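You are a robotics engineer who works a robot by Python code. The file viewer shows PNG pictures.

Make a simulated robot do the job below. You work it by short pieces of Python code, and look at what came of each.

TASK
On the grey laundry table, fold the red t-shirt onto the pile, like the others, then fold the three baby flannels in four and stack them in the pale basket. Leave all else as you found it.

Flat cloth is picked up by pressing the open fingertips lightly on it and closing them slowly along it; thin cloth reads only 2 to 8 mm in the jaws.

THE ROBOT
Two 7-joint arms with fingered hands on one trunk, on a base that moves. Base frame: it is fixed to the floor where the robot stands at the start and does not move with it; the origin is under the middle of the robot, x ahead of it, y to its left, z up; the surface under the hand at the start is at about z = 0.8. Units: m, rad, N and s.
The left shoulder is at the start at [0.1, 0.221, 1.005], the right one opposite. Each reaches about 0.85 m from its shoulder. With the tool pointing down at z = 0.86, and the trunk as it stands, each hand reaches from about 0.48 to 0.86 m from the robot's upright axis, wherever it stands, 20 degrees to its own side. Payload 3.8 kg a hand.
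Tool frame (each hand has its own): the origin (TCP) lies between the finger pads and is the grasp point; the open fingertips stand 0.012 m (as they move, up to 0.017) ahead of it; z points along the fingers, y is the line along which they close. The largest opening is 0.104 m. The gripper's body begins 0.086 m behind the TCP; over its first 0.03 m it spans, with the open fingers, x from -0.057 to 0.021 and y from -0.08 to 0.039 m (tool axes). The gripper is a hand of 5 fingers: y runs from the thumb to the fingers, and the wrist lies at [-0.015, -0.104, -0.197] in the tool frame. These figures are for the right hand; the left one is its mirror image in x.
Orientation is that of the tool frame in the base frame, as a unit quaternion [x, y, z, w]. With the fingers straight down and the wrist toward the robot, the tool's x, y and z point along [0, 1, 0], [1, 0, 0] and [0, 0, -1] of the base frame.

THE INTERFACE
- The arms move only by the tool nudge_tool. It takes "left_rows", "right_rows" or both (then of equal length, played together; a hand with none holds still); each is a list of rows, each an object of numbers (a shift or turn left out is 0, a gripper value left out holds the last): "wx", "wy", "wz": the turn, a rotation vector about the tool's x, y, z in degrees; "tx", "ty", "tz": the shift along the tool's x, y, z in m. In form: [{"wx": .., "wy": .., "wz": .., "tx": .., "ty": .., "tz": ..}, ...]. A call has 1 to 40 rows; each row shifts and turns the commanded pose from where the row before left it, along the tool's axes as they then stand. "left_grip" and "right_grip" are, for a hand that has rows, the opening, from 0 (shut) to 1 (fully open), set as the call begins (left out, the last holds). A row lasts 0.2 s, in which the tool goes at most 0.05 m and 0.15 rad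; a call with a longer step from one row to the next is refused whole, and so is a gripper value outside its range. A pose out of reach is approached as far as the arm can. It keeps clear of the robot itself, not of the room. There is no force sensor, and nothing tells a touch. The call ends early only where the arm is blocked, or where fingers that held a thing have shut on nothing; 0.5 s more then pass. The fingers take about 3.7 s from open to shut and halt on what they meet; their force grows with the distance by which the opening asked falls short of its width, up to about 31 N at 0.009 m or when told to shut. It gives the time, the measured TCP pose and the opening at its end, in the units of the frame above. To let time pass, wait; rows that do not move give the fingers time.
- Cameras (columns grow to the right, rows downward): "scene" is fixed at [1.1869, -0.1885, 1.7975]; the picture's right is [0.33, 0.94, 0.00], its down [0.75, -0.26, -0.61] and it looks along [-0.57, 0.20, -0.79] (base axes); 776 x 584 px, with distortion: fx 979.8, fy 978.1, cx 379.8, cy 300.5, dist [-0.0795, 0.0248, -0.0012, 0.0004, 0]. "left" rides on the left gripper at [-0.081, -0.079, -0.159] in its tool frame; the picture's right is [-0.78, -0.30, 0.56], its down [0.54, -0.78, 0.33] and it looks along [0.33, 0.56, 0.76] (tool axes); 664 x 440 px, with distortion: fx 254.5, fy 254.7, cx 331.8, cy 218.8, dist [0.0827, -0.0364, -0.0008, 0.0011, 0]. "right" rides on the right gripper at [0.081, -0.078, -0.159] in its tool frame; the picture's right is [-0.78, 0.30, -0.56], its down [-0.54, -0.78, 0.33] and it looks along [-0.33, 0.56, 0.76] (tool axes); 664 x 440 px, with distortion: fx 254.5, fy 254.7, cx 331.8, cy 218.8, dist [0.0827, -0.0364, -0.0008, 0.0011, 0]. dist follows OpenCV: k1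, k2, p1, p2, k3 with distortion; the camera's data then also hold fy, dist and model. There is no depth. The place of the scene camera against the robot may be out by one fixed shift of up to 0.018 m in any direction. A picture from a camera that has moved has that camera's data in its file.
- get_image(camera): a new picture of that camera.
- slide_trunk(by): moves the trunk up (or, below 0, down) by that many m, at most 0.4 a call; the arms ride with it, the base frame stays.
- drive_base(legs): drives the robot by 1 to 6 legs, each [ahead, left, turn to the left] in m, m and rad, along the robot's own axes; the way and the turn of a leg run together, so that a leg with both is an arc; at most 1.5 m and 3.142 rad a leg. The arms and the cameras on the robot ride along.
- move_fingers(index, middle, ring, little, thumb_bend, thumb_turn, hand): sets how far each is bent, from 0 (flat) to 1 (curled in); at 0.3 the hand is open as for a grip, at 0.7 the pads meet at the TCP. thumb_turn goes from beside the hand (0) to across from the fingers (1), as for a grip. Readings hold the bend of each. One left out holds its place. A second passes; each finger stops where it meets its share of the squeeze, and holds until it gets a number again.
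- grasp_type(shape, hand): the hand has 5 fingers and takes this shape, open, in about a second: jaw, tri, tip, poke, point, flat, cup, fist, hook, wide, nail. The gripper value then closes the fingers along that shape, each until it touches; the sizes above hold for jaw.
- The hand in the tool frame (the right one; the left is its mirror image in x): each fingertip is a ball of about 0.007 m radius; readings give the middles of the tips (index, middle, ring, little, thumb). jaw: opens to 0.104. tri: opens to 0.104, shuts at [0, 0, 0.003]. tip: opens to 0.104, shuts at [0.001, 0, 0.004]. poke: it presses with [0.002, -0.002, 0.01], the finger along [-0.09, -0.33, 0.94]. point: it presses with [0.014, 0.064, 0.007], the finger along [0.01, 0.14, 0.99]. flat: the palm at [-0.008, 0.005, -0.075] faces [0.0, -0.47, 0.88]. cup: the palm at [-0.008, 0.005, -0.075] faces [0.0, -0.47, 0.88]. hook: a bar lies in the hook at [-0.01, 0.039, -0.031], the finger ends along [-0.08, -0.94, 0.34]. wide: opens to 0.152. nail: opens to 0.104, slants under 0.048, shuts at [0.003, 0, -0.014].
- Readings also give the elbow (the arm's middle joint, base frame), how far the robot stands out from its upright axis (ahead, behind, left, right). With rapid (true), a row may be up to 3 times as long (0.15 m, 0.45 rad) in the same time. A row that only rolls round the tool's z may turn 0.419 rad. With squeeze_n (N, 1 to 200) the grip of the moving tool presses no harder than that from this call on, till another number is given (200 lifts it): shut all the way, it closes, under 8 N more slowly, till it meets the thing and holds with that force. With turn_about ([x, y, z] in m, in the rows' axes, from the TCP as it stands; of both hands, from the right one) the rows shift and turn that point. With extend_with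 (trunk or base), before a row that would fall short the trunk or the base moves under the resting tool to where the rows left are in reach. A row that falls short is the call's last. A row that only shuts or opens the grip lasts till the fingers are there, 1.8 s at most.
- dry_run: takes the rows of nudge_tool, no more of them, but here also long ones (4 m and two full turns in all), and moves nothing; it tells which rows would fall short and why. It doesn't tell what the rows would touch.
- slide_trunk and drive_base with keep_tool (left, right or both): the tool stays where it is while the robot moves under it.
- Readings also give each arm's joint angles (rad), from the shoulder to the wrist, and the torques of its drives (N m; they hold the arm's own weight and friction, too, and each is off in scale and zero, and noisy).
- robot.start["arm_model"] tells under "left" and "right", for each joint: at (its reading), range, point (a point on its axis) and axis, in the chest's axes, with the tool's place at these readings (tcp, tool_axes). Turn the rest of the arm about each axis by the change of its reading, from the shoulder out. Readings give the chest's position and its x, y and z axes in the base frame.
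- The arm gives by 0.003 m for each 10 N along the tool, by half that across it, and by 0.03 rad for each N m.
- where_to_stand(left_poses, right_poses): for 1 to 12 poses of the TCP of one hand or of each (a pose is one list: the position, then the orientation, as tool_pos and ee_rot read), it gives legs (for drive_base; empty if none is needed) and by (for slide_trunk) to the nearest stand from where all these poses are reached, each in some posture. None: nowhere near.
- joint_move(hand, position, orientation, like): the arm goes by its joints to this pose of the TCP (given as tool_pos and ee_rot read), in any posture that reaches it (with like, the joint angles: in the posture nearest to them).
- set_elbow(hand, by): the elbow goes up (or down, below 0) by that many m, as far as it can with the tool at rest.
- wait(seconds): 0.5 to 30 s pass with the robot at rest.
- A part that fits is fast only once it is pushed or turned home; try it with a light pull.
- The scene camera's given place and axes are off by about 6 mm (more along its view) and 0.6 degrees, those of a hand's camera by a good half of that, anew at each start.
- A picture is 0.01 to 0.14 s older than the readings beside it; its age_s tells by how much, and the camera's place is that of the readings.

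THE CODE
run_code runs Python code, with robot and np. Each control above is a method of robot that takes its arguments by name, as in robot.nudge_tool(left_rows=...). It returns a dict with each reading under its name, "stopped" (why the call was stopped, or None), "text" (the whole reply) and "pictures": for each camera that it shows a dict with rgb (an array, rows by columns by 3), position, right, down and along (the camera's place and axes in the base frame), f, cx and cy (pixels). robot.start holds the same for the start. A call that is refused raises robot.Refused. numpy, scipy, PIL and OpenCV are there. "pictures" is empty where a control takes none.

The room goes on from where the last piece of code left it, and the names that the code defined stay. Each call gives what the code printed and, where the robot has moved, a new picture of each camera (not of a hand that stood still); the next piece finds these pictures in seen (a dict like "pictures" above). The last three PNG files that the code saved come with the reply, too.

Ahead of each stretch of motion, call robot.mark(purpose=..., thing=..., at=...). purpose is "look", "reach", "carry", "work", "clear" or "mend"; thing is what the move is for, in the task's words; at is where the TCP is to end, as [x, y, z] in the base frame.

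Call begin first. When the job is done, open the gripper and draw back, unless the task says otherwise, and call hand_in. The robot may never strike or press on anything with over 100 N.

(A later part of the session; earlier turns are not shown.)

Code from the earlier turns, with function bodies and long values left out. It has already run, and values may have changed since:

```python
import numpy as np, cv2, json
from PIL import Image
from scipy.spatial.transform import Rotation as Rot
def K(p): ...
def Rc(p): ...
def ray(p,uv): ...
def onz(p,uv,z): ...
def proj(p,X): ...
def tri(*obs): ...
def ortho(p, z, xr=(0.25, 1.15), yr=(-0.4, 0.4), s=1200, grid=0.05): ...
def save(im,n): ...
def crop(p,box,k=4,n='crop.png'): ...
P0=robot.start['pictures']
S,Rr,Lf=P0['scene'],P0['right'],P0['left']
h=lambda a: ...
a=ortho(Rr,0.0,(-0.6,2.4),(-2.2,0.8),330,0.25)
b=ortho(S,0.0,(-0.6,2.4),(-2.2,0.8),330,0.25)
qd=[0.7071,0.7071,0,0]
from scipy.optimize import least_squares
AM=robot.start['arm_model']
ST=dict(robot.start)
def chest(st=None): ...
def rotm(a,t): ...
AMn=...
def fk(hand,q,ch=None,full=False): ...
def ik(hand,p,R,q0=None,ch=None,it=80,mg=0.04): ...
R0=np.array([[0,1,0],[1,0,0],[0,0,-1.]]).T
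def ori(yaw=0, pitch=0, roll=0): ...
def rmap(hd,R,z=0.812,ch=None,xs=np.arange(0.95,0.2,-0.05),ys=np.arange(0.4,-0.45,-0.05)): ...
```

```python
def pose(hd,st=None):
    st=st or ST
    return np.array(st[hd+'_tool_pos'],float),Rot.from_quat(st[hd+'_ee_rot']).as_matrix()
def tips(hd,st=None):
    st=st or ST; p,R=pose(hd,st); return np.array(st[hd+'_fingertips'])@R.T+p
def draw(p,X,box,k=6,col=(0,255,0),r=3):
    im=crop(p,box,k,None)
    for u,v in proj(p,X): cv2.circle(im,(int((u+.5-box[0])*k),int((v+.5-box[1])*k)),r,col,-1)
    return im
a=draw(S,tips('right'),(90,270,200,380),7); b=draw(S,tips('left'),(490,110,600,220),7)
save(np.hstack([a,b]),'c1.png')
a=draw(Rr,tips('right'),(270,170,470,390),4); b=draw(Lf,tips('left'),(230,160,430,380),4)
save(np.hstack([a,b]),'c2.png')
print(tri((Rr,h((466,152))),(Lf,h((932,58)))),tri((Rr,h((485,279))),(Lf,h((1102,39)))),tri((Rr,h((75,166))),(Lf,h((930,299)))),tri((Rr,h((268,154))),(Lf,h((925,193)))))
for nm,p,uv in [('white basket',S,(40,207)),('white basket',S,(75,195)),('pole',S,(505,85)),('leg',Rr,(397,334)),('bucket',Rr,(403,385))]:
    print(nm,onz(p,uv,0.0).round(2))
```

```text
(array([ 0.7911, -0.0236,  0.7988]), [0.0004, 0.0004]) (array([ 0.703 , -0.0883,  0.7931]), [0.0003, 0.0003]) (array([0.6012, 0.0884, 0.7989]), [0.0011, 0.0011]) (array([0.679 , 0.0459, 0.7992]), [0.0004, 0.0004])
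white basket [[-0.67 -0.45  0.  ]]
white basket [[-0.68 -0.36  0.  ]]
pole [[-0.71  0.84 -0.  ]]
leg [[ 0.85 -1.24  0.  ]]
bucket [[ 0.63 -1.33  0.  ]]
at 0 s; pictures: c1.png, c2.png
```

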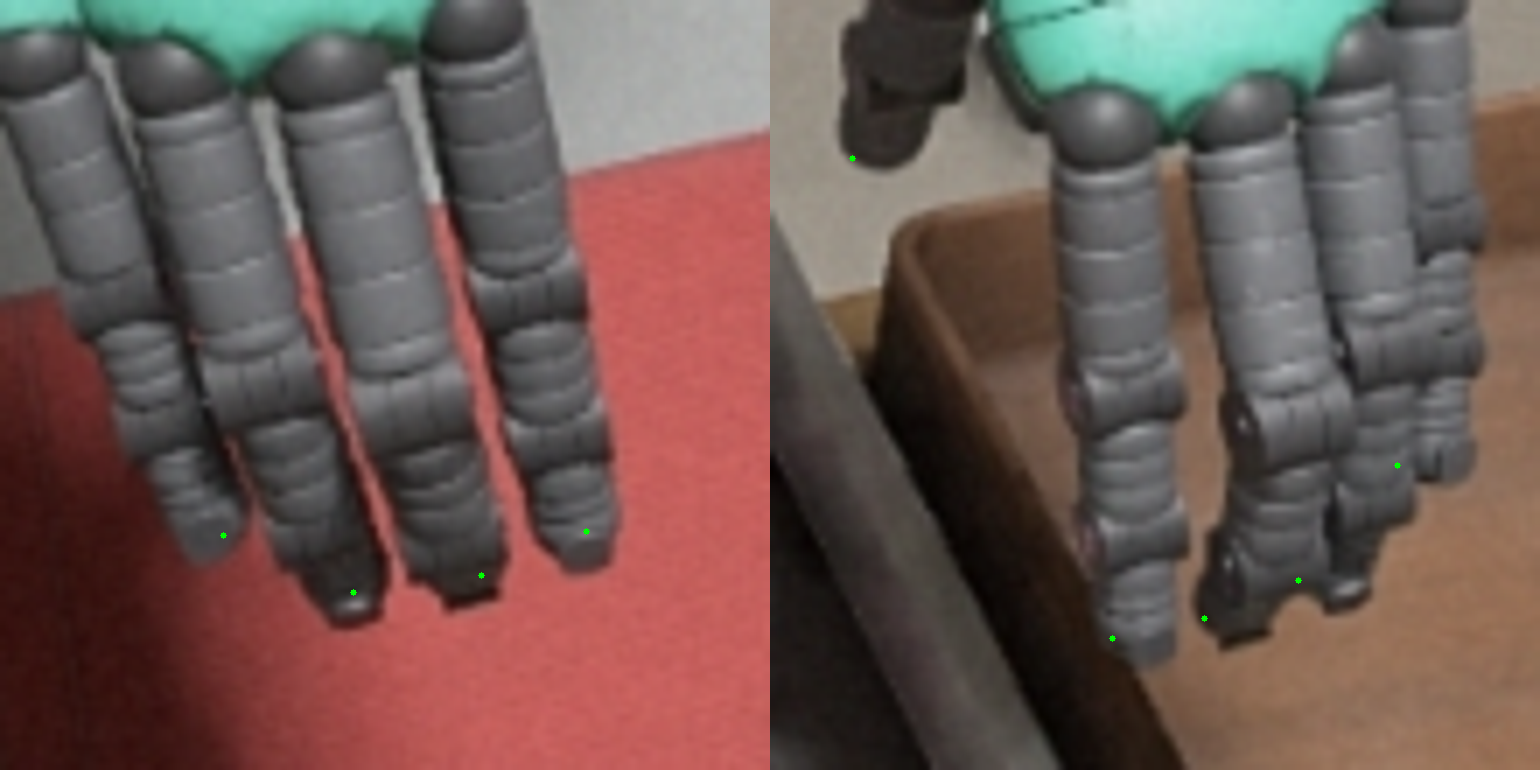

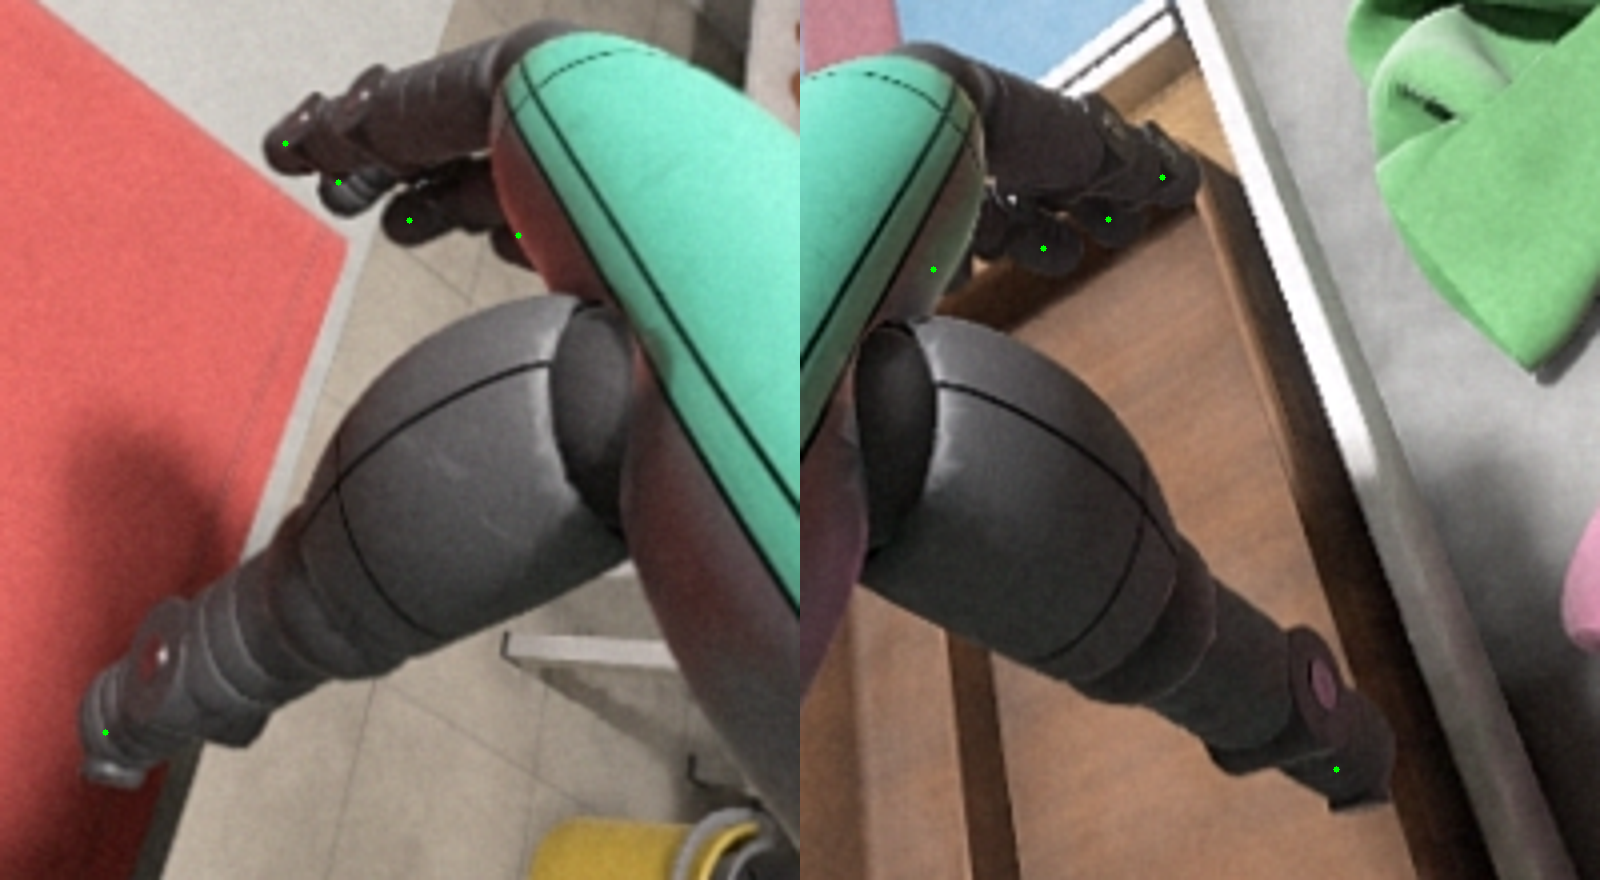

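```python
ZC=0.799
cor=[(h((221,1063)),onz(Rr,h((713,461)),ZC)[0]),(h((629,1023)),onz(Rr,h((525,266)),ZC)[0]),(h((805,1069)),np.array([0.791,-0.0245,ZC])),
(h((641,960)),onz(Rr,h((485,279)),ZC)[0]),(h((872,739)),np.array([0.602,0.0884,ZC])),(h((823,612)),onz(Lf,h((1025,415)),ZC)[0]),
(h((524,548)),onz(Rr,h((54,737)),ZC)[0]),(h((490,511)),onz(Rr,h((29,853)),ZC)[0]),(h((854,863)),np.array([0.679,0.0459,ZC])),(h((729,532)),onz(Lf,h((1228,501)),ZC)[0])]
tr,tl=tips('right'),tips('left')
cor+=[((90+578/7-.5,270+535/7-.5),tr[0]),((90+342/7-.5,270+590/7-.5),tr[2]),((490+(1137-770)/7-.5,110+630/7-.5),tl[0]),((490+(880-770)/7-.5,110+130/7-.5),tl[4])]
def adj(p,x):
    q=dict(p); Rm=Rot.from_rotvec(x[3:]).as_matrix()
    q['position']=np.array(p['position'])+x[:3]
    for k in('right','down','along'): q[k]=Rm@np.array(p[k])
    return q
UV=np.array([c[0] for c in cor]); XX=np.array([c[1] for c in cor])
f=lambda x: np.r_[(proj(adj(S,x),XX)-UV).ravel()/2,x[:3]/0.012,x[3:]/0.012]
SX=least_squares(f,np.zeros(6)).x; print(SX.round(4)); print((proj(adj(S,SX),XX)-UV).round(1).T)
def sc(p=None): return adj(p or robot.get_image(camera='scene')['pictures']['scene'],SX)
S1=sc(S)
pts=dict(far_hem=(221,1063),near_hem=(163,630),far_pit=(641,960),near_pit=(524,548),far_sl_lo=(629,1023),far_sl_top=(805,1069),near_sl_lo=(490,511),near_sl_top=(594,429),far_sh=(854,863),near_sh=(729,532),far_neck=(872,739),near_neck=(823,612),tab_near_r=(123,487),tab_r=(212,1160),tab_near_l=(960,313))
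SH={k:onz(S1,h(v),ZC)[0] for k,v in pts.items()}
for k,v in SH.items(): print(k,v.round(3))
print('table far corner',onz(Rr,h((811,200)),0.797))

from scipy.spatial.transform import Slerp
from scipy.interpolate import PchipInterpolator
CMD={hd:pose(hd) for hd in('left','right')}
def torows(start,poses):
    rows=[]; p,R=start
    for P,Q in poses:
        t=R.T@(np.array(P)-p); w=np.degrees(Rot.from_matrix(R.T@Q).as_rotvec())
        rows.append(dict(tx=float(t[0]),ty=float(t[1]),tz=float(t[2]),wx=float(w[0]),wy=float(w[1]),wz=float(w[2])))
        p,R=np.array(P,float),Q
    return rows
def seg(start,wps,smooth=True):
    # wps: [(pos,R,n_rows),...]; smooth curve through the way points
    T=np.r_[0,np.cumsum([w[2] for w in wps])]
    Pp=np.array([start[0]]+[w[0] for w in wps],float); Rs=[start[1]]
    for w in wps: Rs.append(Rs[-1] if w[1] is None else w[1])
    t=np.arange(1,T[-1]+1)
    P=PchipInterpolator(T,Pp)(t) if smooth else np.stack([np.interp(t,T,Pp[:,i]) for i in range(3)],1)
    Q=Slerp(T,Rot.from_matrix(np.array(Rs)))(t).as_matrix()
    return list(zip(P,Q))
def stepmax(rows):
    return max(np.linalg.norm([r['tx'],r['ty'],r['tz']]) for r in rows),max(np.radians(np.linalg.norm([r['wx'],r['wy'],r['wz']])) for r in rows)
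def rep(r):
    ST.update({k:v for k,v in r.items() if k!='pictures'})
    print('t',r['time_s'],'stopped',r['stopped'],'base',ST['robot x, y, heading'])
    for hd in('left','right'):
        p,R=pose(hd); print(' ',hd,p,'dev mm',((p-CMD[hd][0])*1e3).round(1),'deg',np.degrees(Rot.from_matrix(R@CMD[hd][1].T).as_rotvec()).round(1),'w',ST[hd+'_gripper_width'],ST[hd+'_bend'])
def go(left=None,right=None,lg=None,rg=None,dry=False,smooth=True,**kw):
    a={}; ps={}
    for hd,w in(('left',left),('right',right)):
        if w is not None: ps[hd]=seg(CMD[hd],w,smooth)
    n=max(len(v) for v in ps.values())
    for hd in ps:
        ps[hd]+= [ps[hd][-1]]*(n-len(ps[hd]))
        a[hd+'_rows']=torows(CMD[hd],ps[hd])
    if dry:
        print({k:np.round(stepmax(v),3) for k,v in a.items()}); r=robot.dry_run(**a); print(r['text']); return r
    if lg is not None: a['left_grip']=lg
    if rg is not None: a['right_grip']=rg
    r=robot.nudge_tool(**a,**kw)
    for hd in ps: CMD[hd]=ps[hd][-1]
    rep(r)
    if r['stopped']: print(r['text'][:600]); sync()
    return r
def sync():
    for hd in('left','right'): CMD[hd]=pose(hd)
go(left=[([0.76,-0.055,0.86],ori(-30),12),([0.76,-0.055,0.81],None,3),([0.63,-0.048,0.93],None,6),([0.49,-0.04,0.82],None,6)],
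   right=[([0.675,-0.29,0.86],ori(-3),12),([0.675,-0.29,0.81],None,3),([0.62,-0.287,0.86],None,6),([0.55,-0.283,0.82],None,6)],dry=True);
```

```text
[-0.0112  0.0068  0.0141 -0.0064 -0.0218  0.0051]
[[ 4.1  0.6 -1.2 -0.4  0.7 -0.   0.6 -1.2 -1.   0.1  1.5  2.2 -3.4 -3.1]
 [-0.9  3.   4.7  3.5  2.3 -0.4  0.3  0.7  3.4  0.9 -5.8 -5.  -3.8 -2.3]]
far_hem [ 0.681 -0.325  0.799]
near_hem [ 0.377 -0.309  0.799]
far_pit [ 0.694 -0.087  0.799]
near_pit [ 0.388 -0.074  0.799]
far_sl_lo [ 0.729 -0.105  0.799]
far_sl_top [ 0.786 -0.021  0.799]
near_sl_lo [ 0.35  -0.087  0.799]
near_sl_top [ 0.304 -0.002  0.799]
far_sh [0.675 0.049 0.799]
near_sh [0.418 0.057 0.799]
far_neck [0.599 0.089 0.799]
near_neck [0.499 0.093 0.799]
tab_near_r [ 0.25  -0.317  0.799]
tab_r [ 0.734 -0.339  0.799]
tab_near_l [0.282 0.277 0.799]
table far corner [[ 1.15454928 -0.35018371  0.797     ]]
{'left_rows': array([0.062, 0.044]), 'right_rows': array([0.027, 0.004])}
every row is in reach
left fingertips at the last pose, as now bent (base frame): [[0.537, -0.074, 0.817], [0.546, -0.06, 0.816], [0.555, -0.047, 0.82], [0.561, -0.032, 0.839], [0.439, -0.011, 0.818]]
right fingertips at the last pose, as now bent (base frame): [[0.608, -0.28, 0.817], [0.608, -0.297, 0.816], [0.608, -0.314, 0.82], [0.605, -0.329, 0.839], [0.491, -0.28, 0.818]]
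at 0 s; pictures: scene
```

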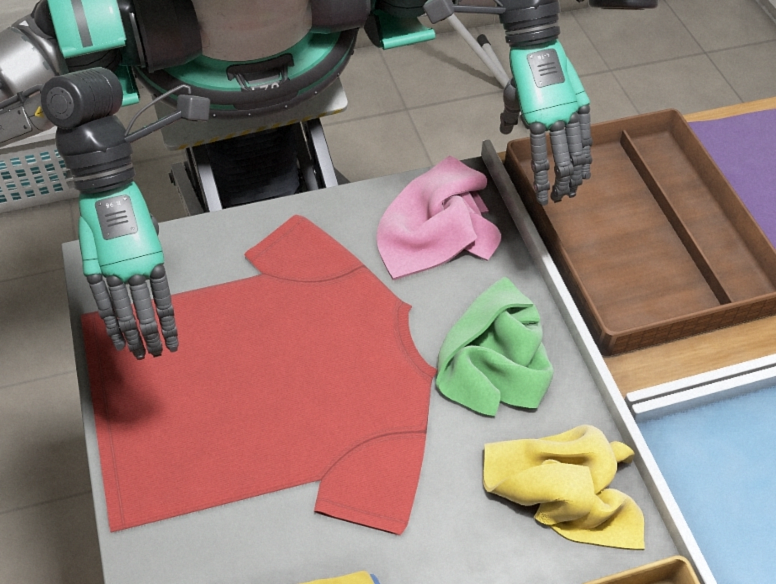

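```python
robot.mark(purpose='reach',thing='red t-shirt, far sleeve and far hem corner',at=[0.739,-0.041,0.812])
r=go(left=[([0.62,0.08,0.945],ori(-15),6),([0.73,-0.034,0.875],ori(-25),6),([0.739,-0.041,0.84],None,3)],
     right=[([0.60,-0.265,0.925],ori(-2),6),([0.655,-0.295,0.87],ori(-3),6),([0.658,-0.297,0.84],None,3)],lg=0.036/0.104,rg=0.027/0.104)
for hd in('left','right'): print(ST[hd+'_fingertips'],ST[hd+'_joint torques'])
print(ST['chest position'])
```

```text
t 3.5 stopped None base [-0.0005, 0.0031, -0.005]
  left [ 0.7386 -0.041   0.8398] dev mm [-0.4  0.  -0.2] deg [ 0.1 -0.1 -0. ] w 0.0362 [0.56, 0.56, 0.56, 0.56, 0.57, 1.0]
  right [ 0.6585 -0.2968  0.8401] dev mm [0.5 0.2 0.1] deg [0.  0.2 0.2] w 0.0279 [0.6, 0.6, 0.6, 0.59, 0.6, 1.0]
[[-0.0064, 0.0251, 0.0031], [0.0106, 0.0252, 0.0037], [0.0263, 0.0258, 0.0004], [0.042, 0.0281, -0.0115], [-0.0003, -0.0256, 0.0028]] [18.52, -0.06, 4.96, 3.51, -0.15, 0.82, 0.05]
[[0.0059, 0.0195, 0.0037], [-0.012, 0.0211, 0.0036], [-0.0275, 0.0205, 0.0003], [-0.0435, 0.023, -0.0121], [0.0004, -0.0213, 0.0029]] [14.85, 2.69, 7.48, 1.26, -0.39, 0.53, -0.03]
[0.0633, 0.0, 1.0172]
at 4 s; pictures: scene, right, left
```

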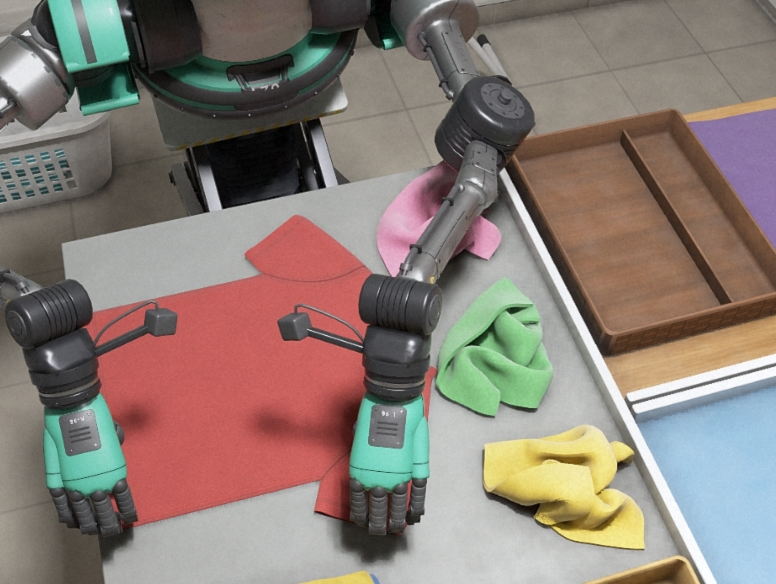

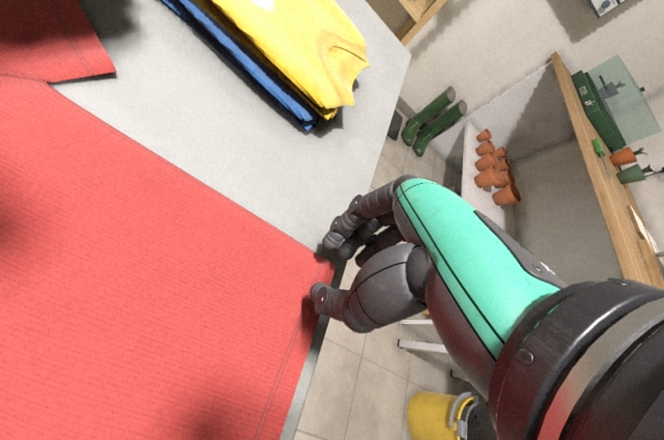

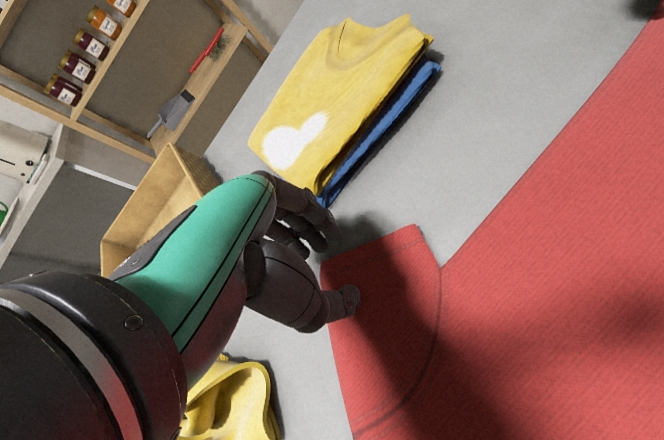

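```python
R1,L1=seen['right'],seen['left']
crop(L1,(230,0,470,290),4,'c1.png'); crop(R1,(30,0,400,150),4,'c2.png')
print('pit',tri((R1,(49,83)),(L1,(442,267)),(Rr,h((485,279)))),tri((R1,(49,83)),(L1,(442,267))))
print('cuff lo',tri((R1,(116,73)),(L1,(417,224))))
save(np.hstack([ortho(p,ZC,(0.55,0.85),(-0.36,0.06),1500) for p in (L1,R1)]),'c3.png')
```

```text
pit (array([ 0.6924, -0.0895,  0.8038]), [0.0034, 0.0047, 0.0017]) (array([ 0.6929, -0.0888,  0.8006]), [0.0039, 0.0039])
cuff lo (array([ 0.7273, -0.106 ,  0.8009]), [0.0038, 0.0038])
at 4 s; pictures: c1.png, c2.png, c3.png
```

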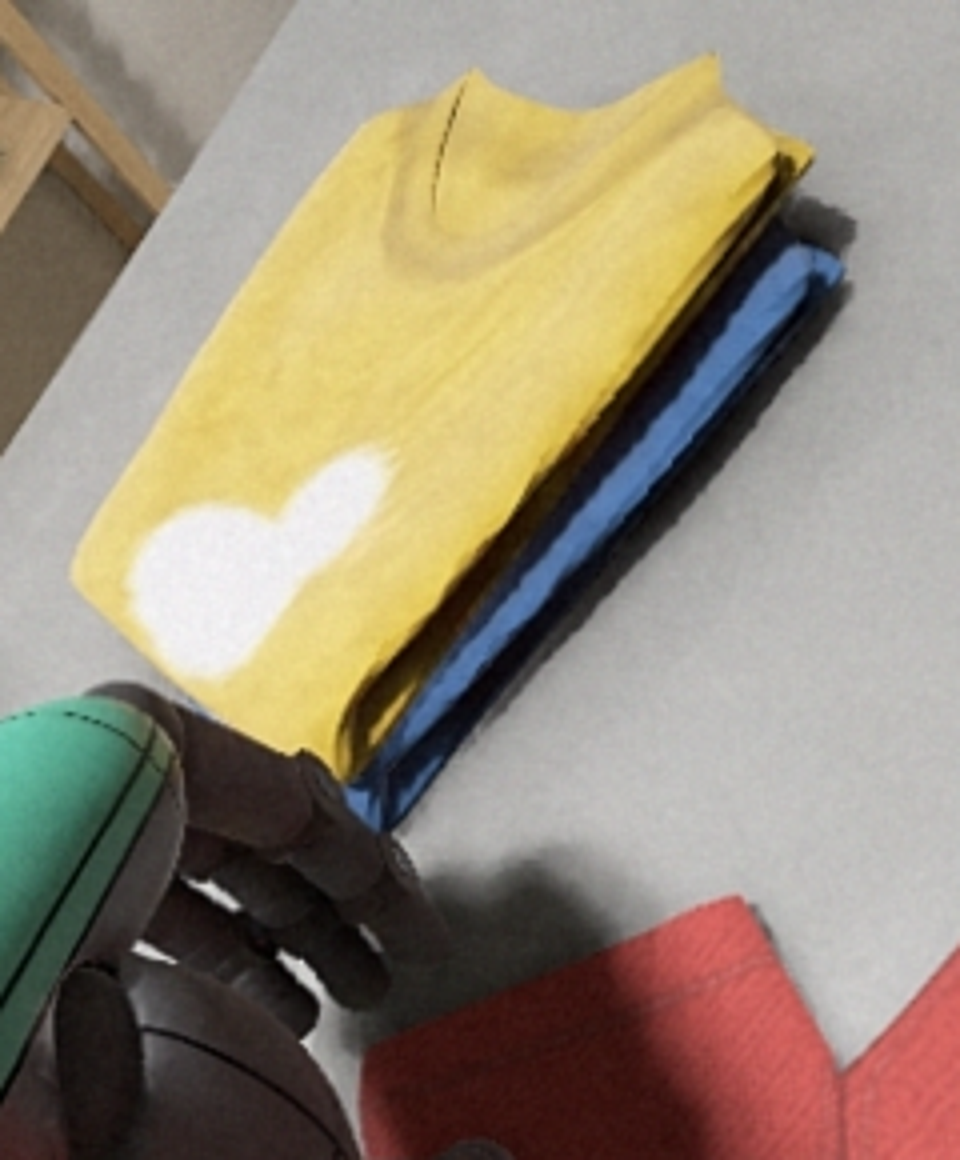

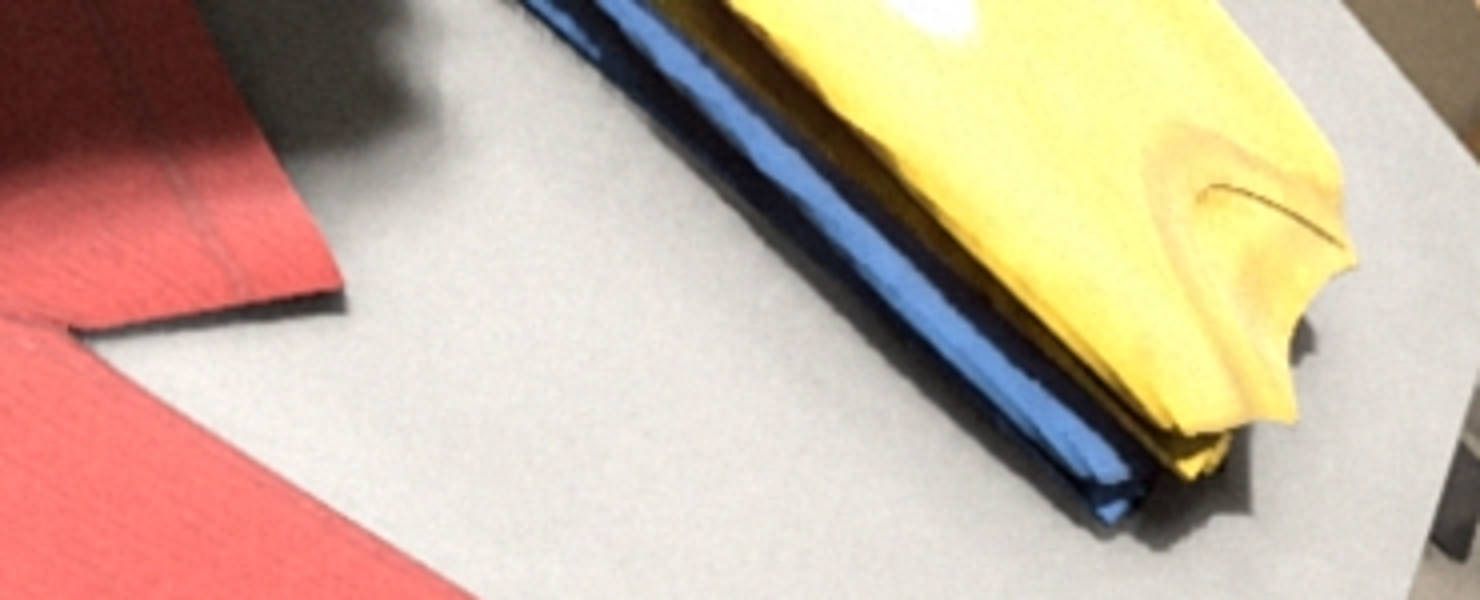

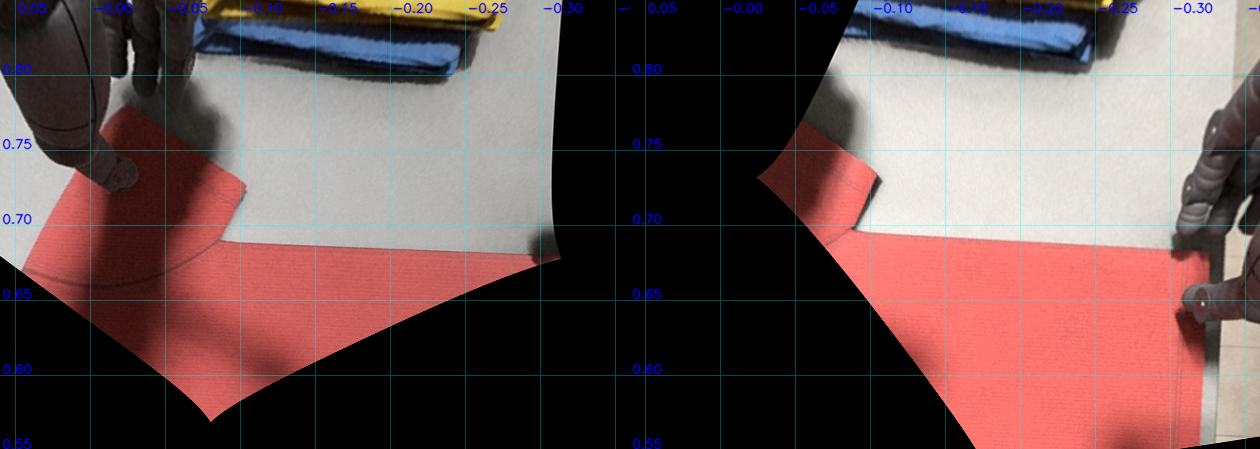

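```python
cl=lambda u,v:(230+u/4-.5,v/4-.5); cr=lambda u,v:(30+u/4-.5,v/4-.5); c0=lambda u,v:(250+u/7-.5,20+v/7-.5)
print('collar far',tri((L1,cl(474,68)),(R1,cr(1357,262)),(Rr,c0(893,678))))
print('collar near',tri((L1,cl(714,53)),(R1,cr(1297,421)),(Rr,c0(830,862))))
print('far shoulder',tri((L1,cl(368,122)),(R1,cr(1335,150)),(Rr,c0(878,575))))
print('near shoulder',tri((L1,cl(778,150)),(R1,cr(1172,432)),(Rr,c0(712,878))))
print('far fold',tri((L1,cl(70,575)),(Rr,c0(440,118))))
print('near fold',tri((L1,cl(338,745)),(Rr,c0(195,400))))
print('blue hem corner',tri((L1,cl(842,275)),(R1,cr(1110,522)),(Rr,c0(650,955))))
print('blob',tri((L1,cl(392,455)),(R1,cr(965,38)),(Rr,c0(530,520))))
save(np.hstack([ortho(p,0.833,(0.75,1.05),(-0.33,0.0),1800) for p in (L1,Rr)]),'c3.png')
```

```text
collar far (array([ 0.9502, -0.2737,  0.8246]), [0.0024, 0.0032, 0.0015])
collar near (array([ 0.8545, -0.2726,  0.8273]), [0.0027, 0.0031, 0.0011])
far shoulder (array([ 0.9795, -0.2517,  0.8296]), [0.0034, 0.0041, 0.0017])
near shoulder (array([ 0.8094, -0.2407,  0.8323]), [0.0015, 0.0026, 0.0022])
far fold (array([ 1.0555, -0.0728,  0.7922]), [0.0015, 0.0015])
near fold (array([ 0.7896, -0.0812,  0.855 ]), [0.0007, 0.0007])
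blue hem corner (array([ 0.8042, -0.2421,  0.8009]), [0.0045, 0.0028, 0.0023])
blob (array([ 0.8736, -0.1544,  0.8302]), [0.0055, 0.0048, 0.0011])
at 4 s; pictures: c3.png
```

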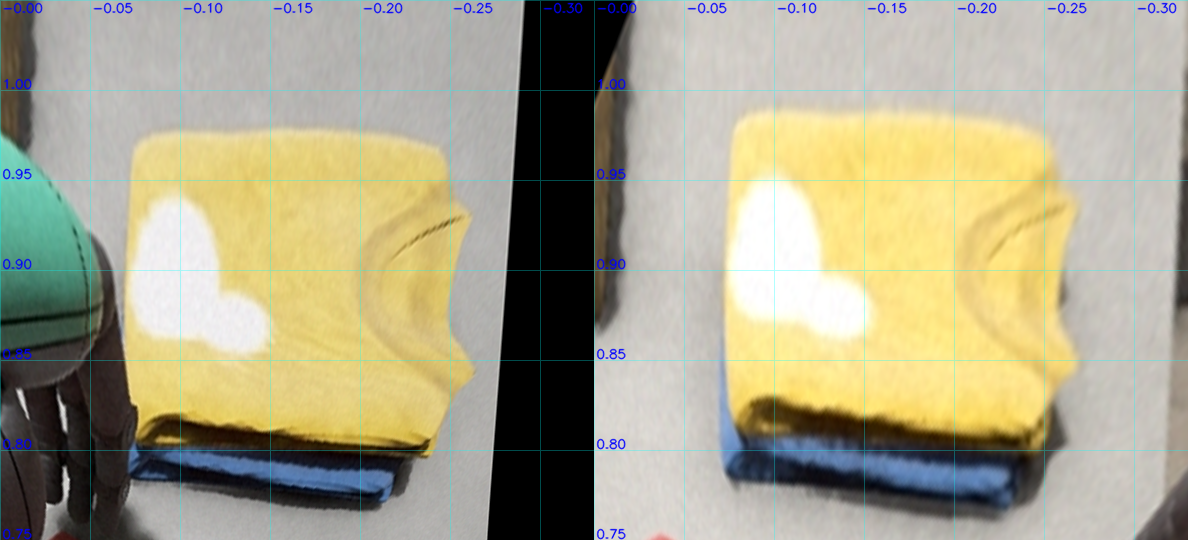

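```python
def tq():
    for hd in('left','right'): print('   ',hd,ST[hd+'_joint torques'],'tipz',(tips(hd)[:,2]-0.007).round(4))
r=go(left=[([0.732,-0.042,0.818],None,3),([0.7316,-0.042,0.810],None,3)],right=[([0.6605,-0.297,0.818],None,3),([0.6605,-0.297,0.810],None,3)]); tq()
```

```text
t 5.2 stopped None base [-0.0005, 0.0031, -0.005]
  left [ 0.7304 -0.0418  0.8146] dev mm [-1.2  0.2  4.6] deg [-0.  -0.4 -0. ] w 0.0358 [0.56, 0.56, 0.56, 0.56, 0.56, 1.0]
  right [ 0.6601 -0.2964  0.8168] dev mm [-0.4  0.6  6.8] deg [0.1 0.1 0.2] w 0.0286 [0.6, 0.6, 0.6, 0.59, 0.59, 1.0]
    left [13.84, -0.31, 2.97, 2.47, 0.16, -0.33, -0.02] tipz [0.8028 0.8041 0.8074 0.8194 0.8041]
    right [9.62, 2.05, 3.67, 0.32, 0.0, -0.18, -0.16] tipz [0.8061 0.8065 0.8094 0.8218 0.8073]
at 5 s; pictures: scene, right, left
```

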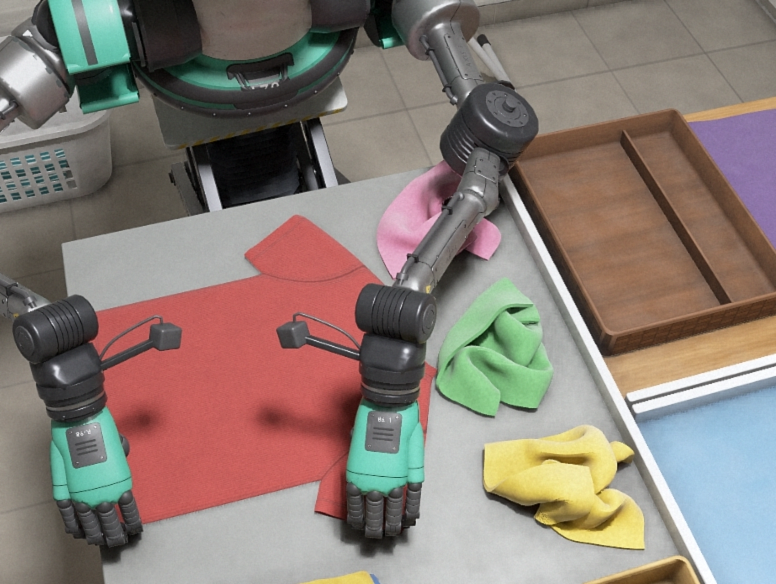

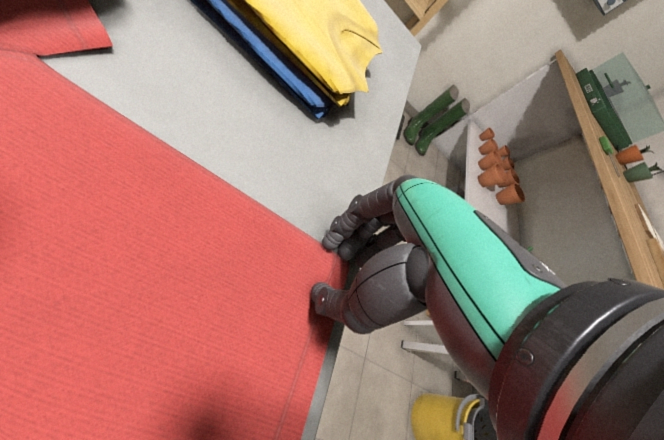

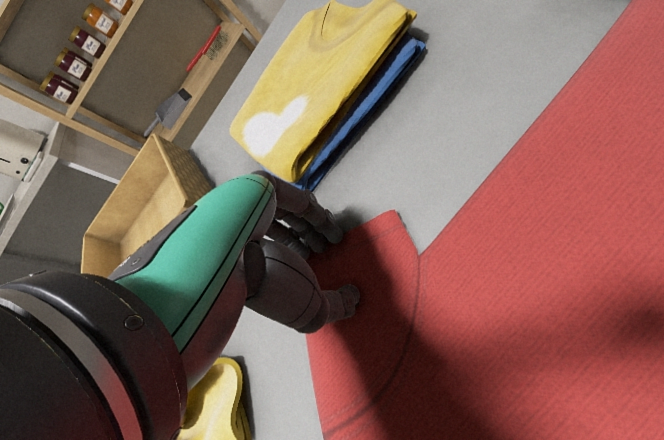

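```python
a=draw(seen['right'],tips('right'),(270,180,410,340),5); b=draw(seen['left'],tips('left'),(270,180,410,340),5)
save(np.hstack([a,b]),'c1.png')
s=sc(seen['scene'])
a=draw(s,tips('right'),(50,460,190,584),5); b=draw(s,tips('left'),(300,460,440,584),5)
save(np.hstack([a,b]),'c2.png')
```

```text
at 5 s; pictures: c1.png, c2.png
```

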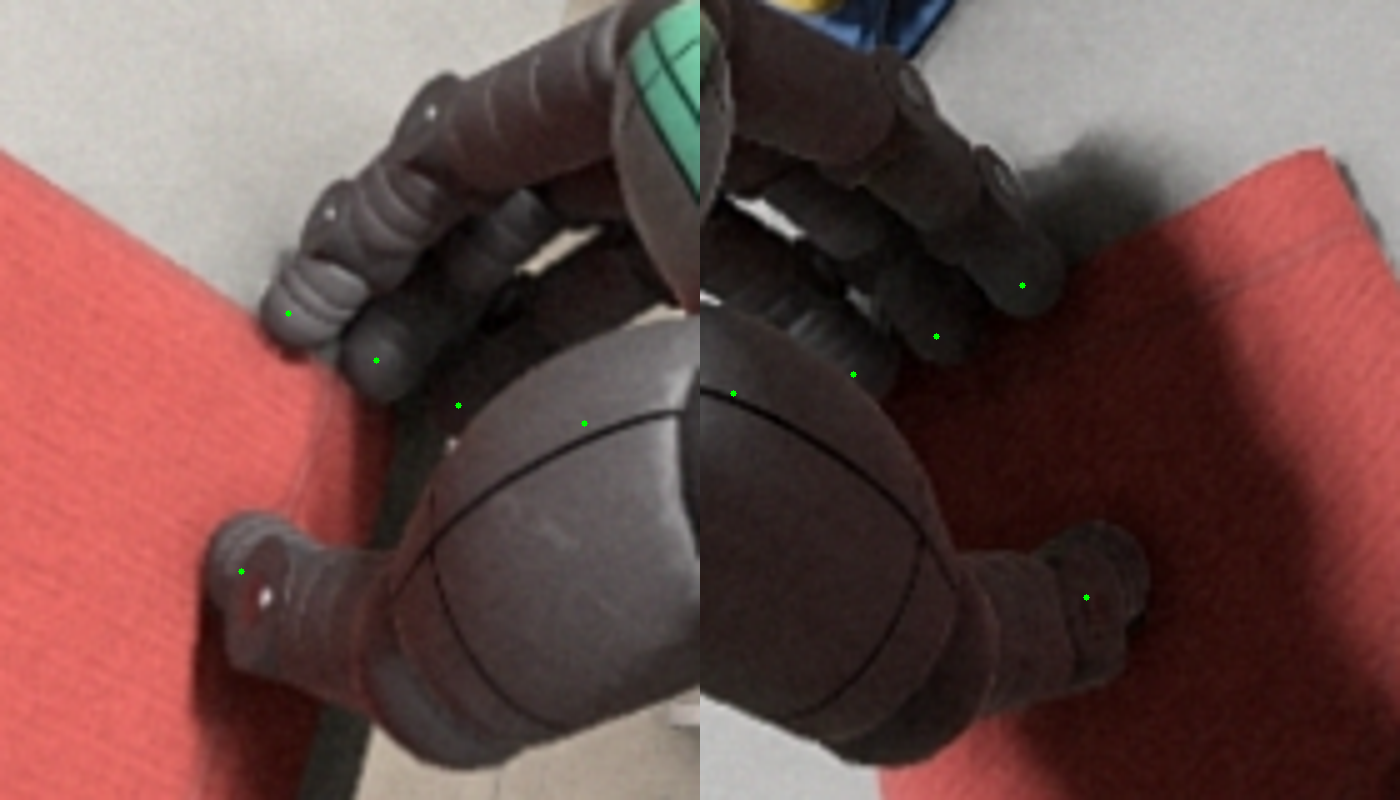

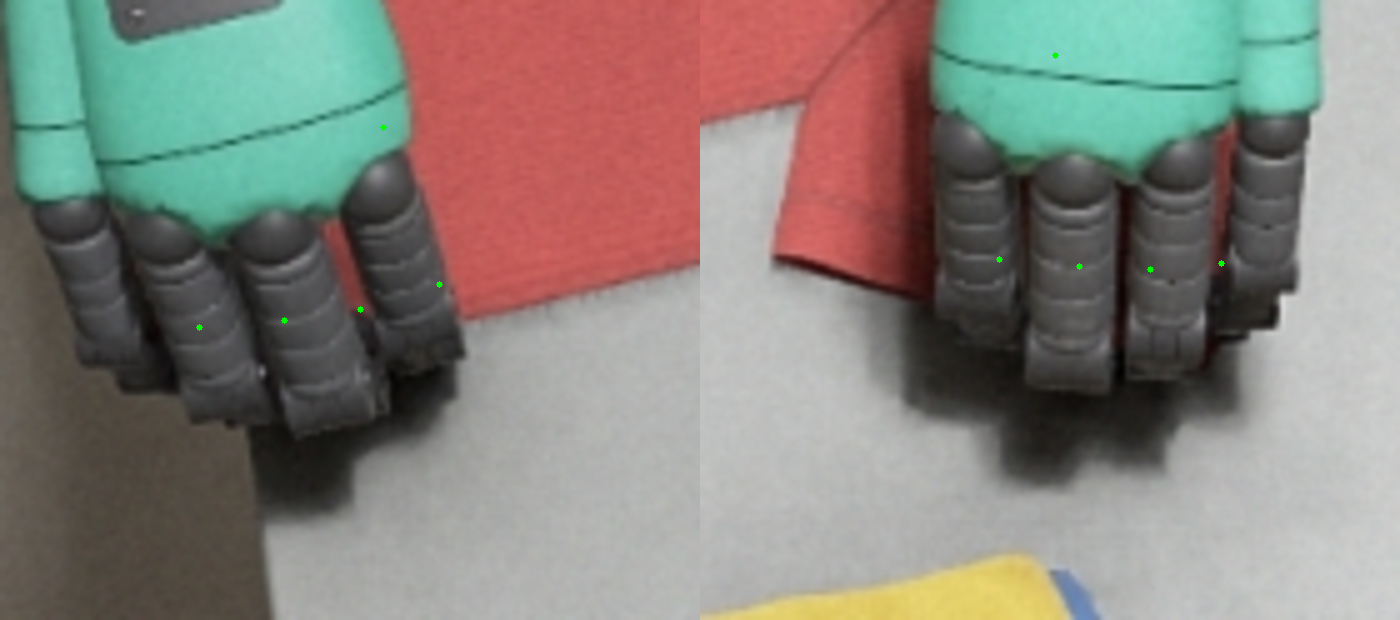

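```python
def P(hd): return CMD[hd][0].copy()
def Y(hd): return CMD[hd][1][:,1].copy()
pl=P('left')-0.013*Y('left'); pl[2]=0.8115
pr=P('right')-0.010*Y('right'); pr[2]=0.8135
r=go(left=[(pl,None,7),(pl,None,3)],right=[(pr,None,5),(pr,None,5)],lg=0,rg=0,smooth=False); tq()
def hands(box=(250,160,430,360),k=4,n='c1.png',pics=None):
    pics=pics or {c:robot.get_image(camera=c)['pictures'][c] for c in('left','right')}
    save(np.hstack([crop(pics['left'],box,k,None),crop(pics['right'],box,k,None)]),n)
hands()
```

```text
t 7.7 stopped None base [-0.0006, 0.0031, -0.005]
  left [ 0.7179 -0.0368  0.8152] dev mm [-1.9 -0.3  3.7] deg [ 0.  -0.3 -0. ] w 0.0 [0.69, 0.71, 0.72, 0.72, 0.7, 1.0]
  right [ 0.6502 -0.2959  0.818 ] dev mm [-0.3  0.6  4.5] deg [-0.  -0.3  0.2] w 0.0 [0.71, 0.71, 0.72, 0.72, 0.73, 1.0]
    left [14.62, 0.2, 3.62, 2.02, -0.13, 0.29, -0.1] tipz [0.804  0.8055 0.8075 0.8202 0.8045]
    right [11.09, 2.45, 5.29, 0.34, -0.13, 0.08, -0.1] tipz [0.8073 0.8057 0.8102 0.8233 0.8092]
at 8 s; pictures: scene, right, left, c1.png
```

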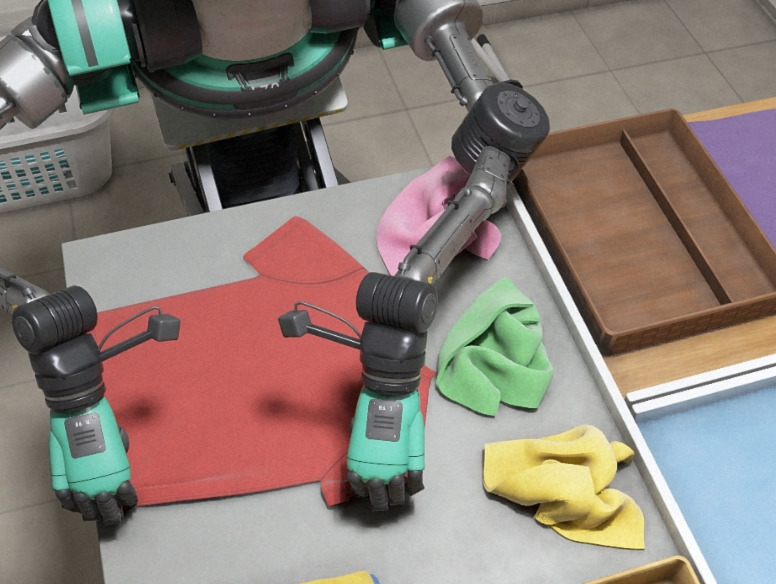

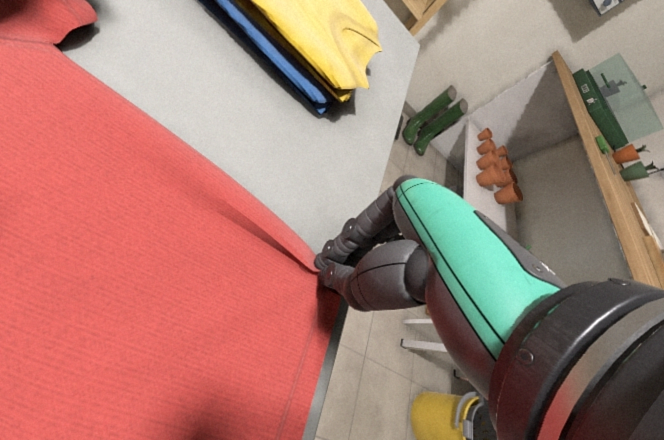

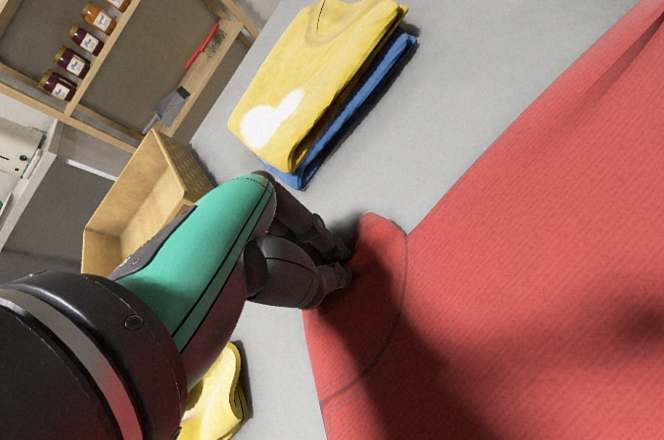

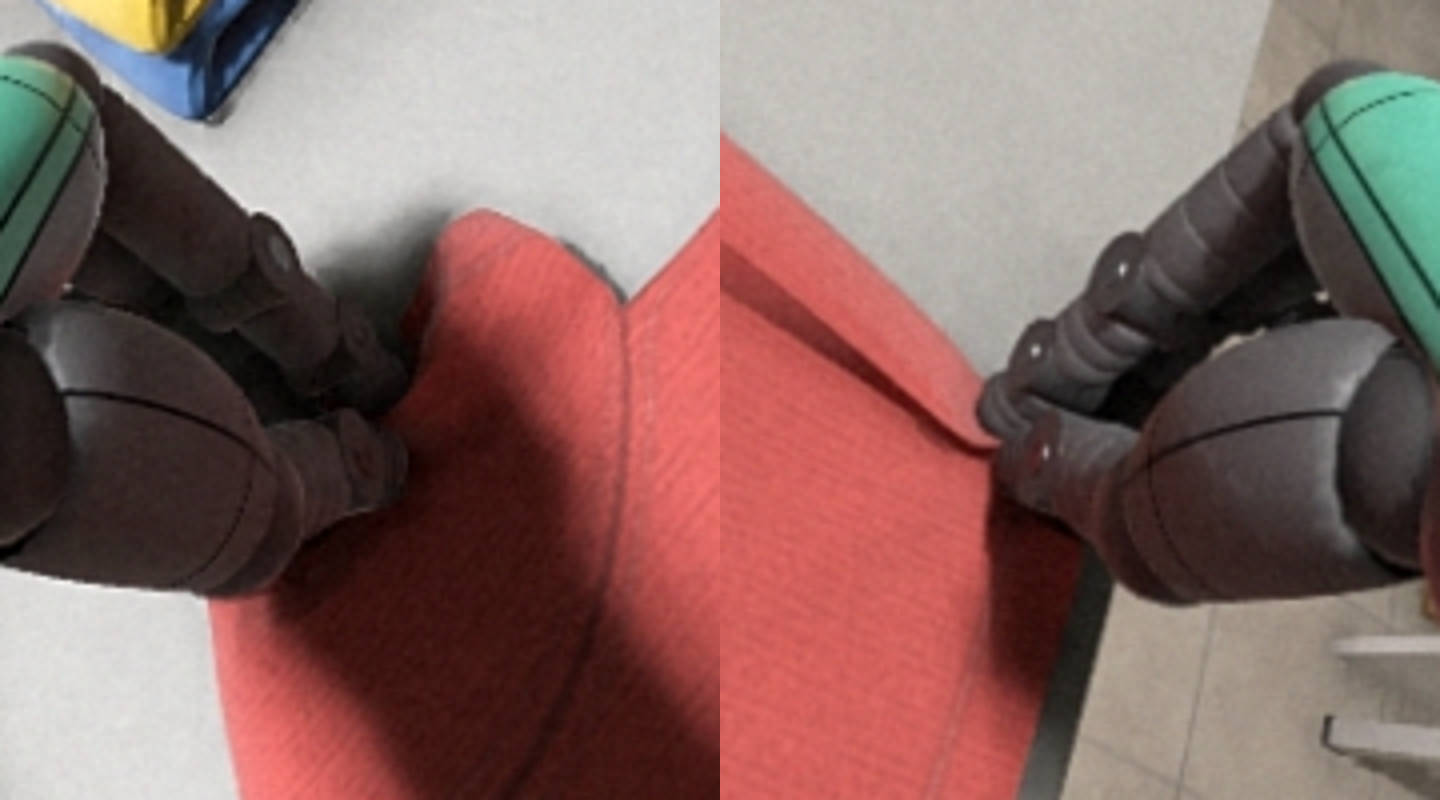

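```python
robot.mark(purpose='work',thing='red t-shirt, fold the far side in',at=[0.54,-0.028,0.825])
r=go(left=[([0.703,-0.036,0.85],ori(-22),3),([0.668,-0.034,0.88],ori(-15),3),([0.628,-0.032,0.892],ori(-10),3)],
     right=[([0.645,-0.296,0.831],None,3),([0.633,-0.295,0.841],None,3),([0.618,-0.294,0.846],None,3)])
hands()
```

```text
t 10.1 stopped None base [-0.0005, 0.0031, -0.005]
  left [ 0.6276 -0.0316  0.8911] dev mm [-0.4  0.4 -0.9] deg [-0.  -0.2 -0.1] w 0.0 [0.69, 0.71, 0.72, 0.72, 0.7, 1.0]
  right [ 0.6176 -0.2942  0.8462] dev mm [-0.4 -0.2  0.2] deg [ 0.2 -0.   0.1] w 0.0 [0.71, 0.71, 0.72, 0.72, 0.71, 1.0]
at 10 s; pictures: scene, right, left, c1.png
```

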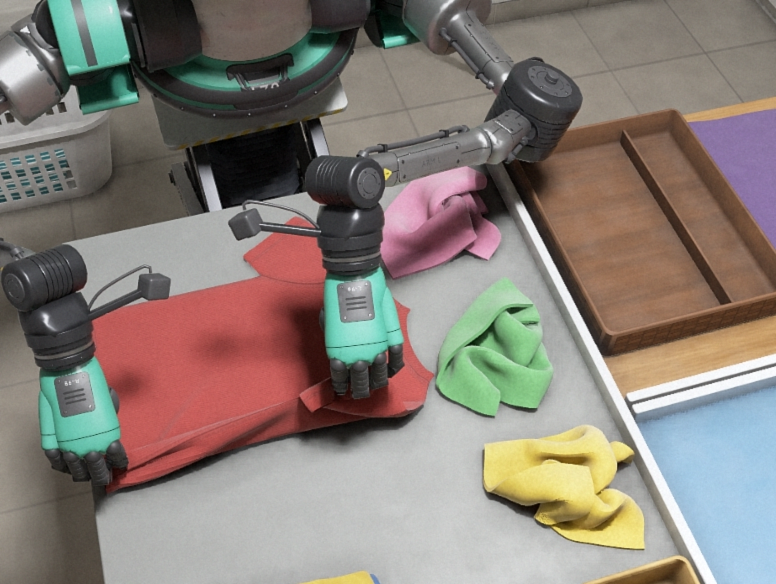

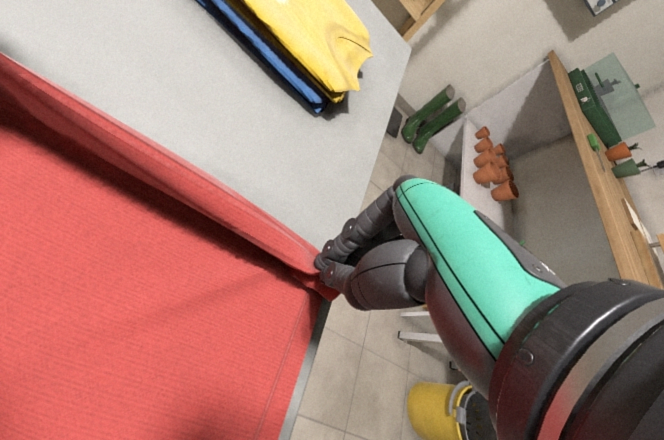

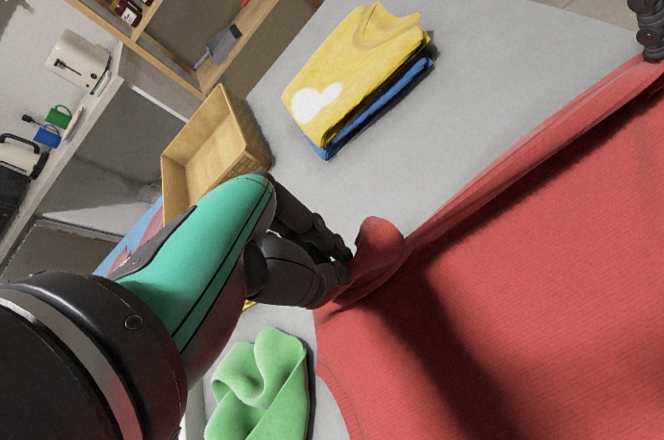

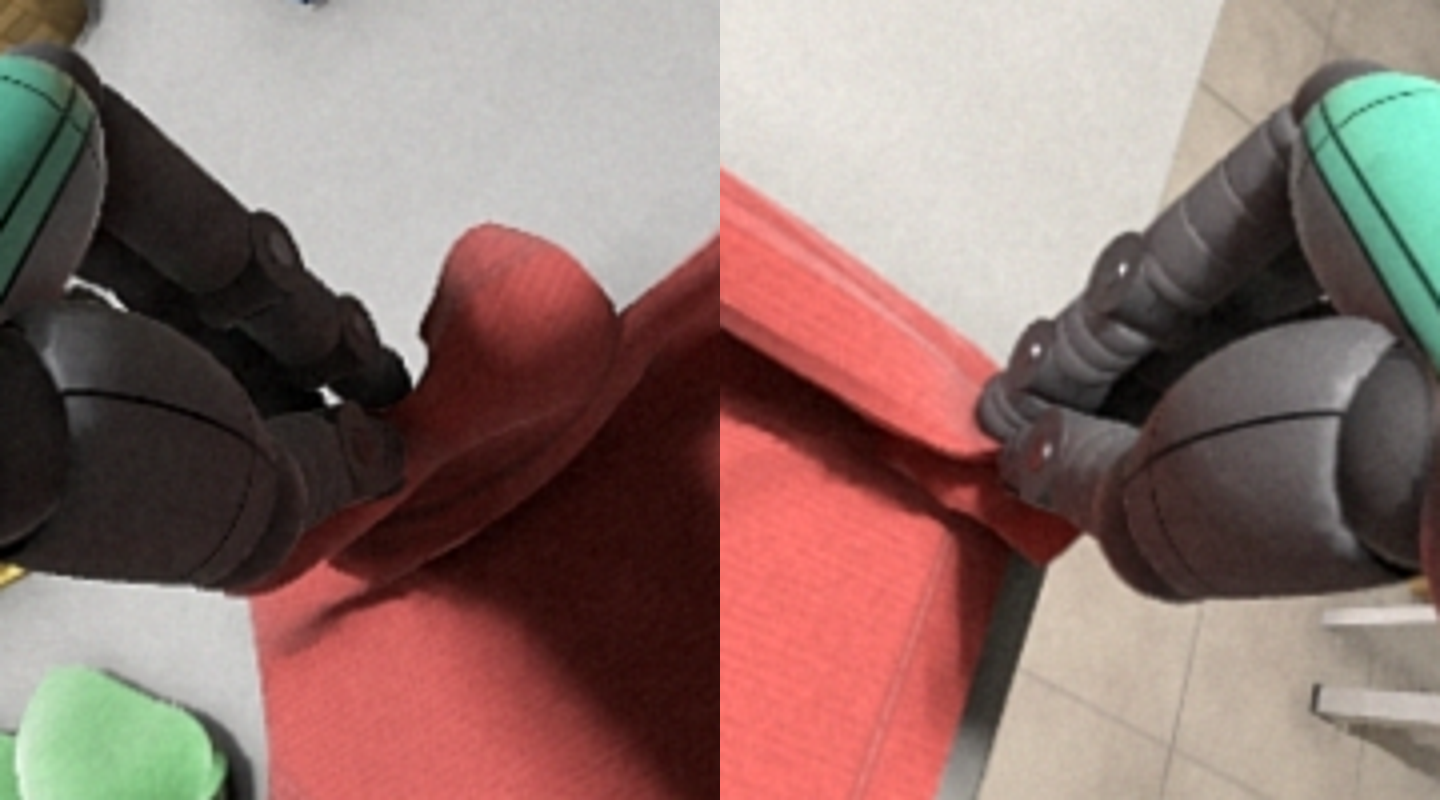

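```python
s=sc(seen['scene']); crop(s,(60,340,460,520),4,'c1.png')
save(ortho(s,0.804,(0.25,0.85),(-0.36,0.3),1600),'c2.png')
```

```text
at 10 s; pictures: c1.png, c2.png
```

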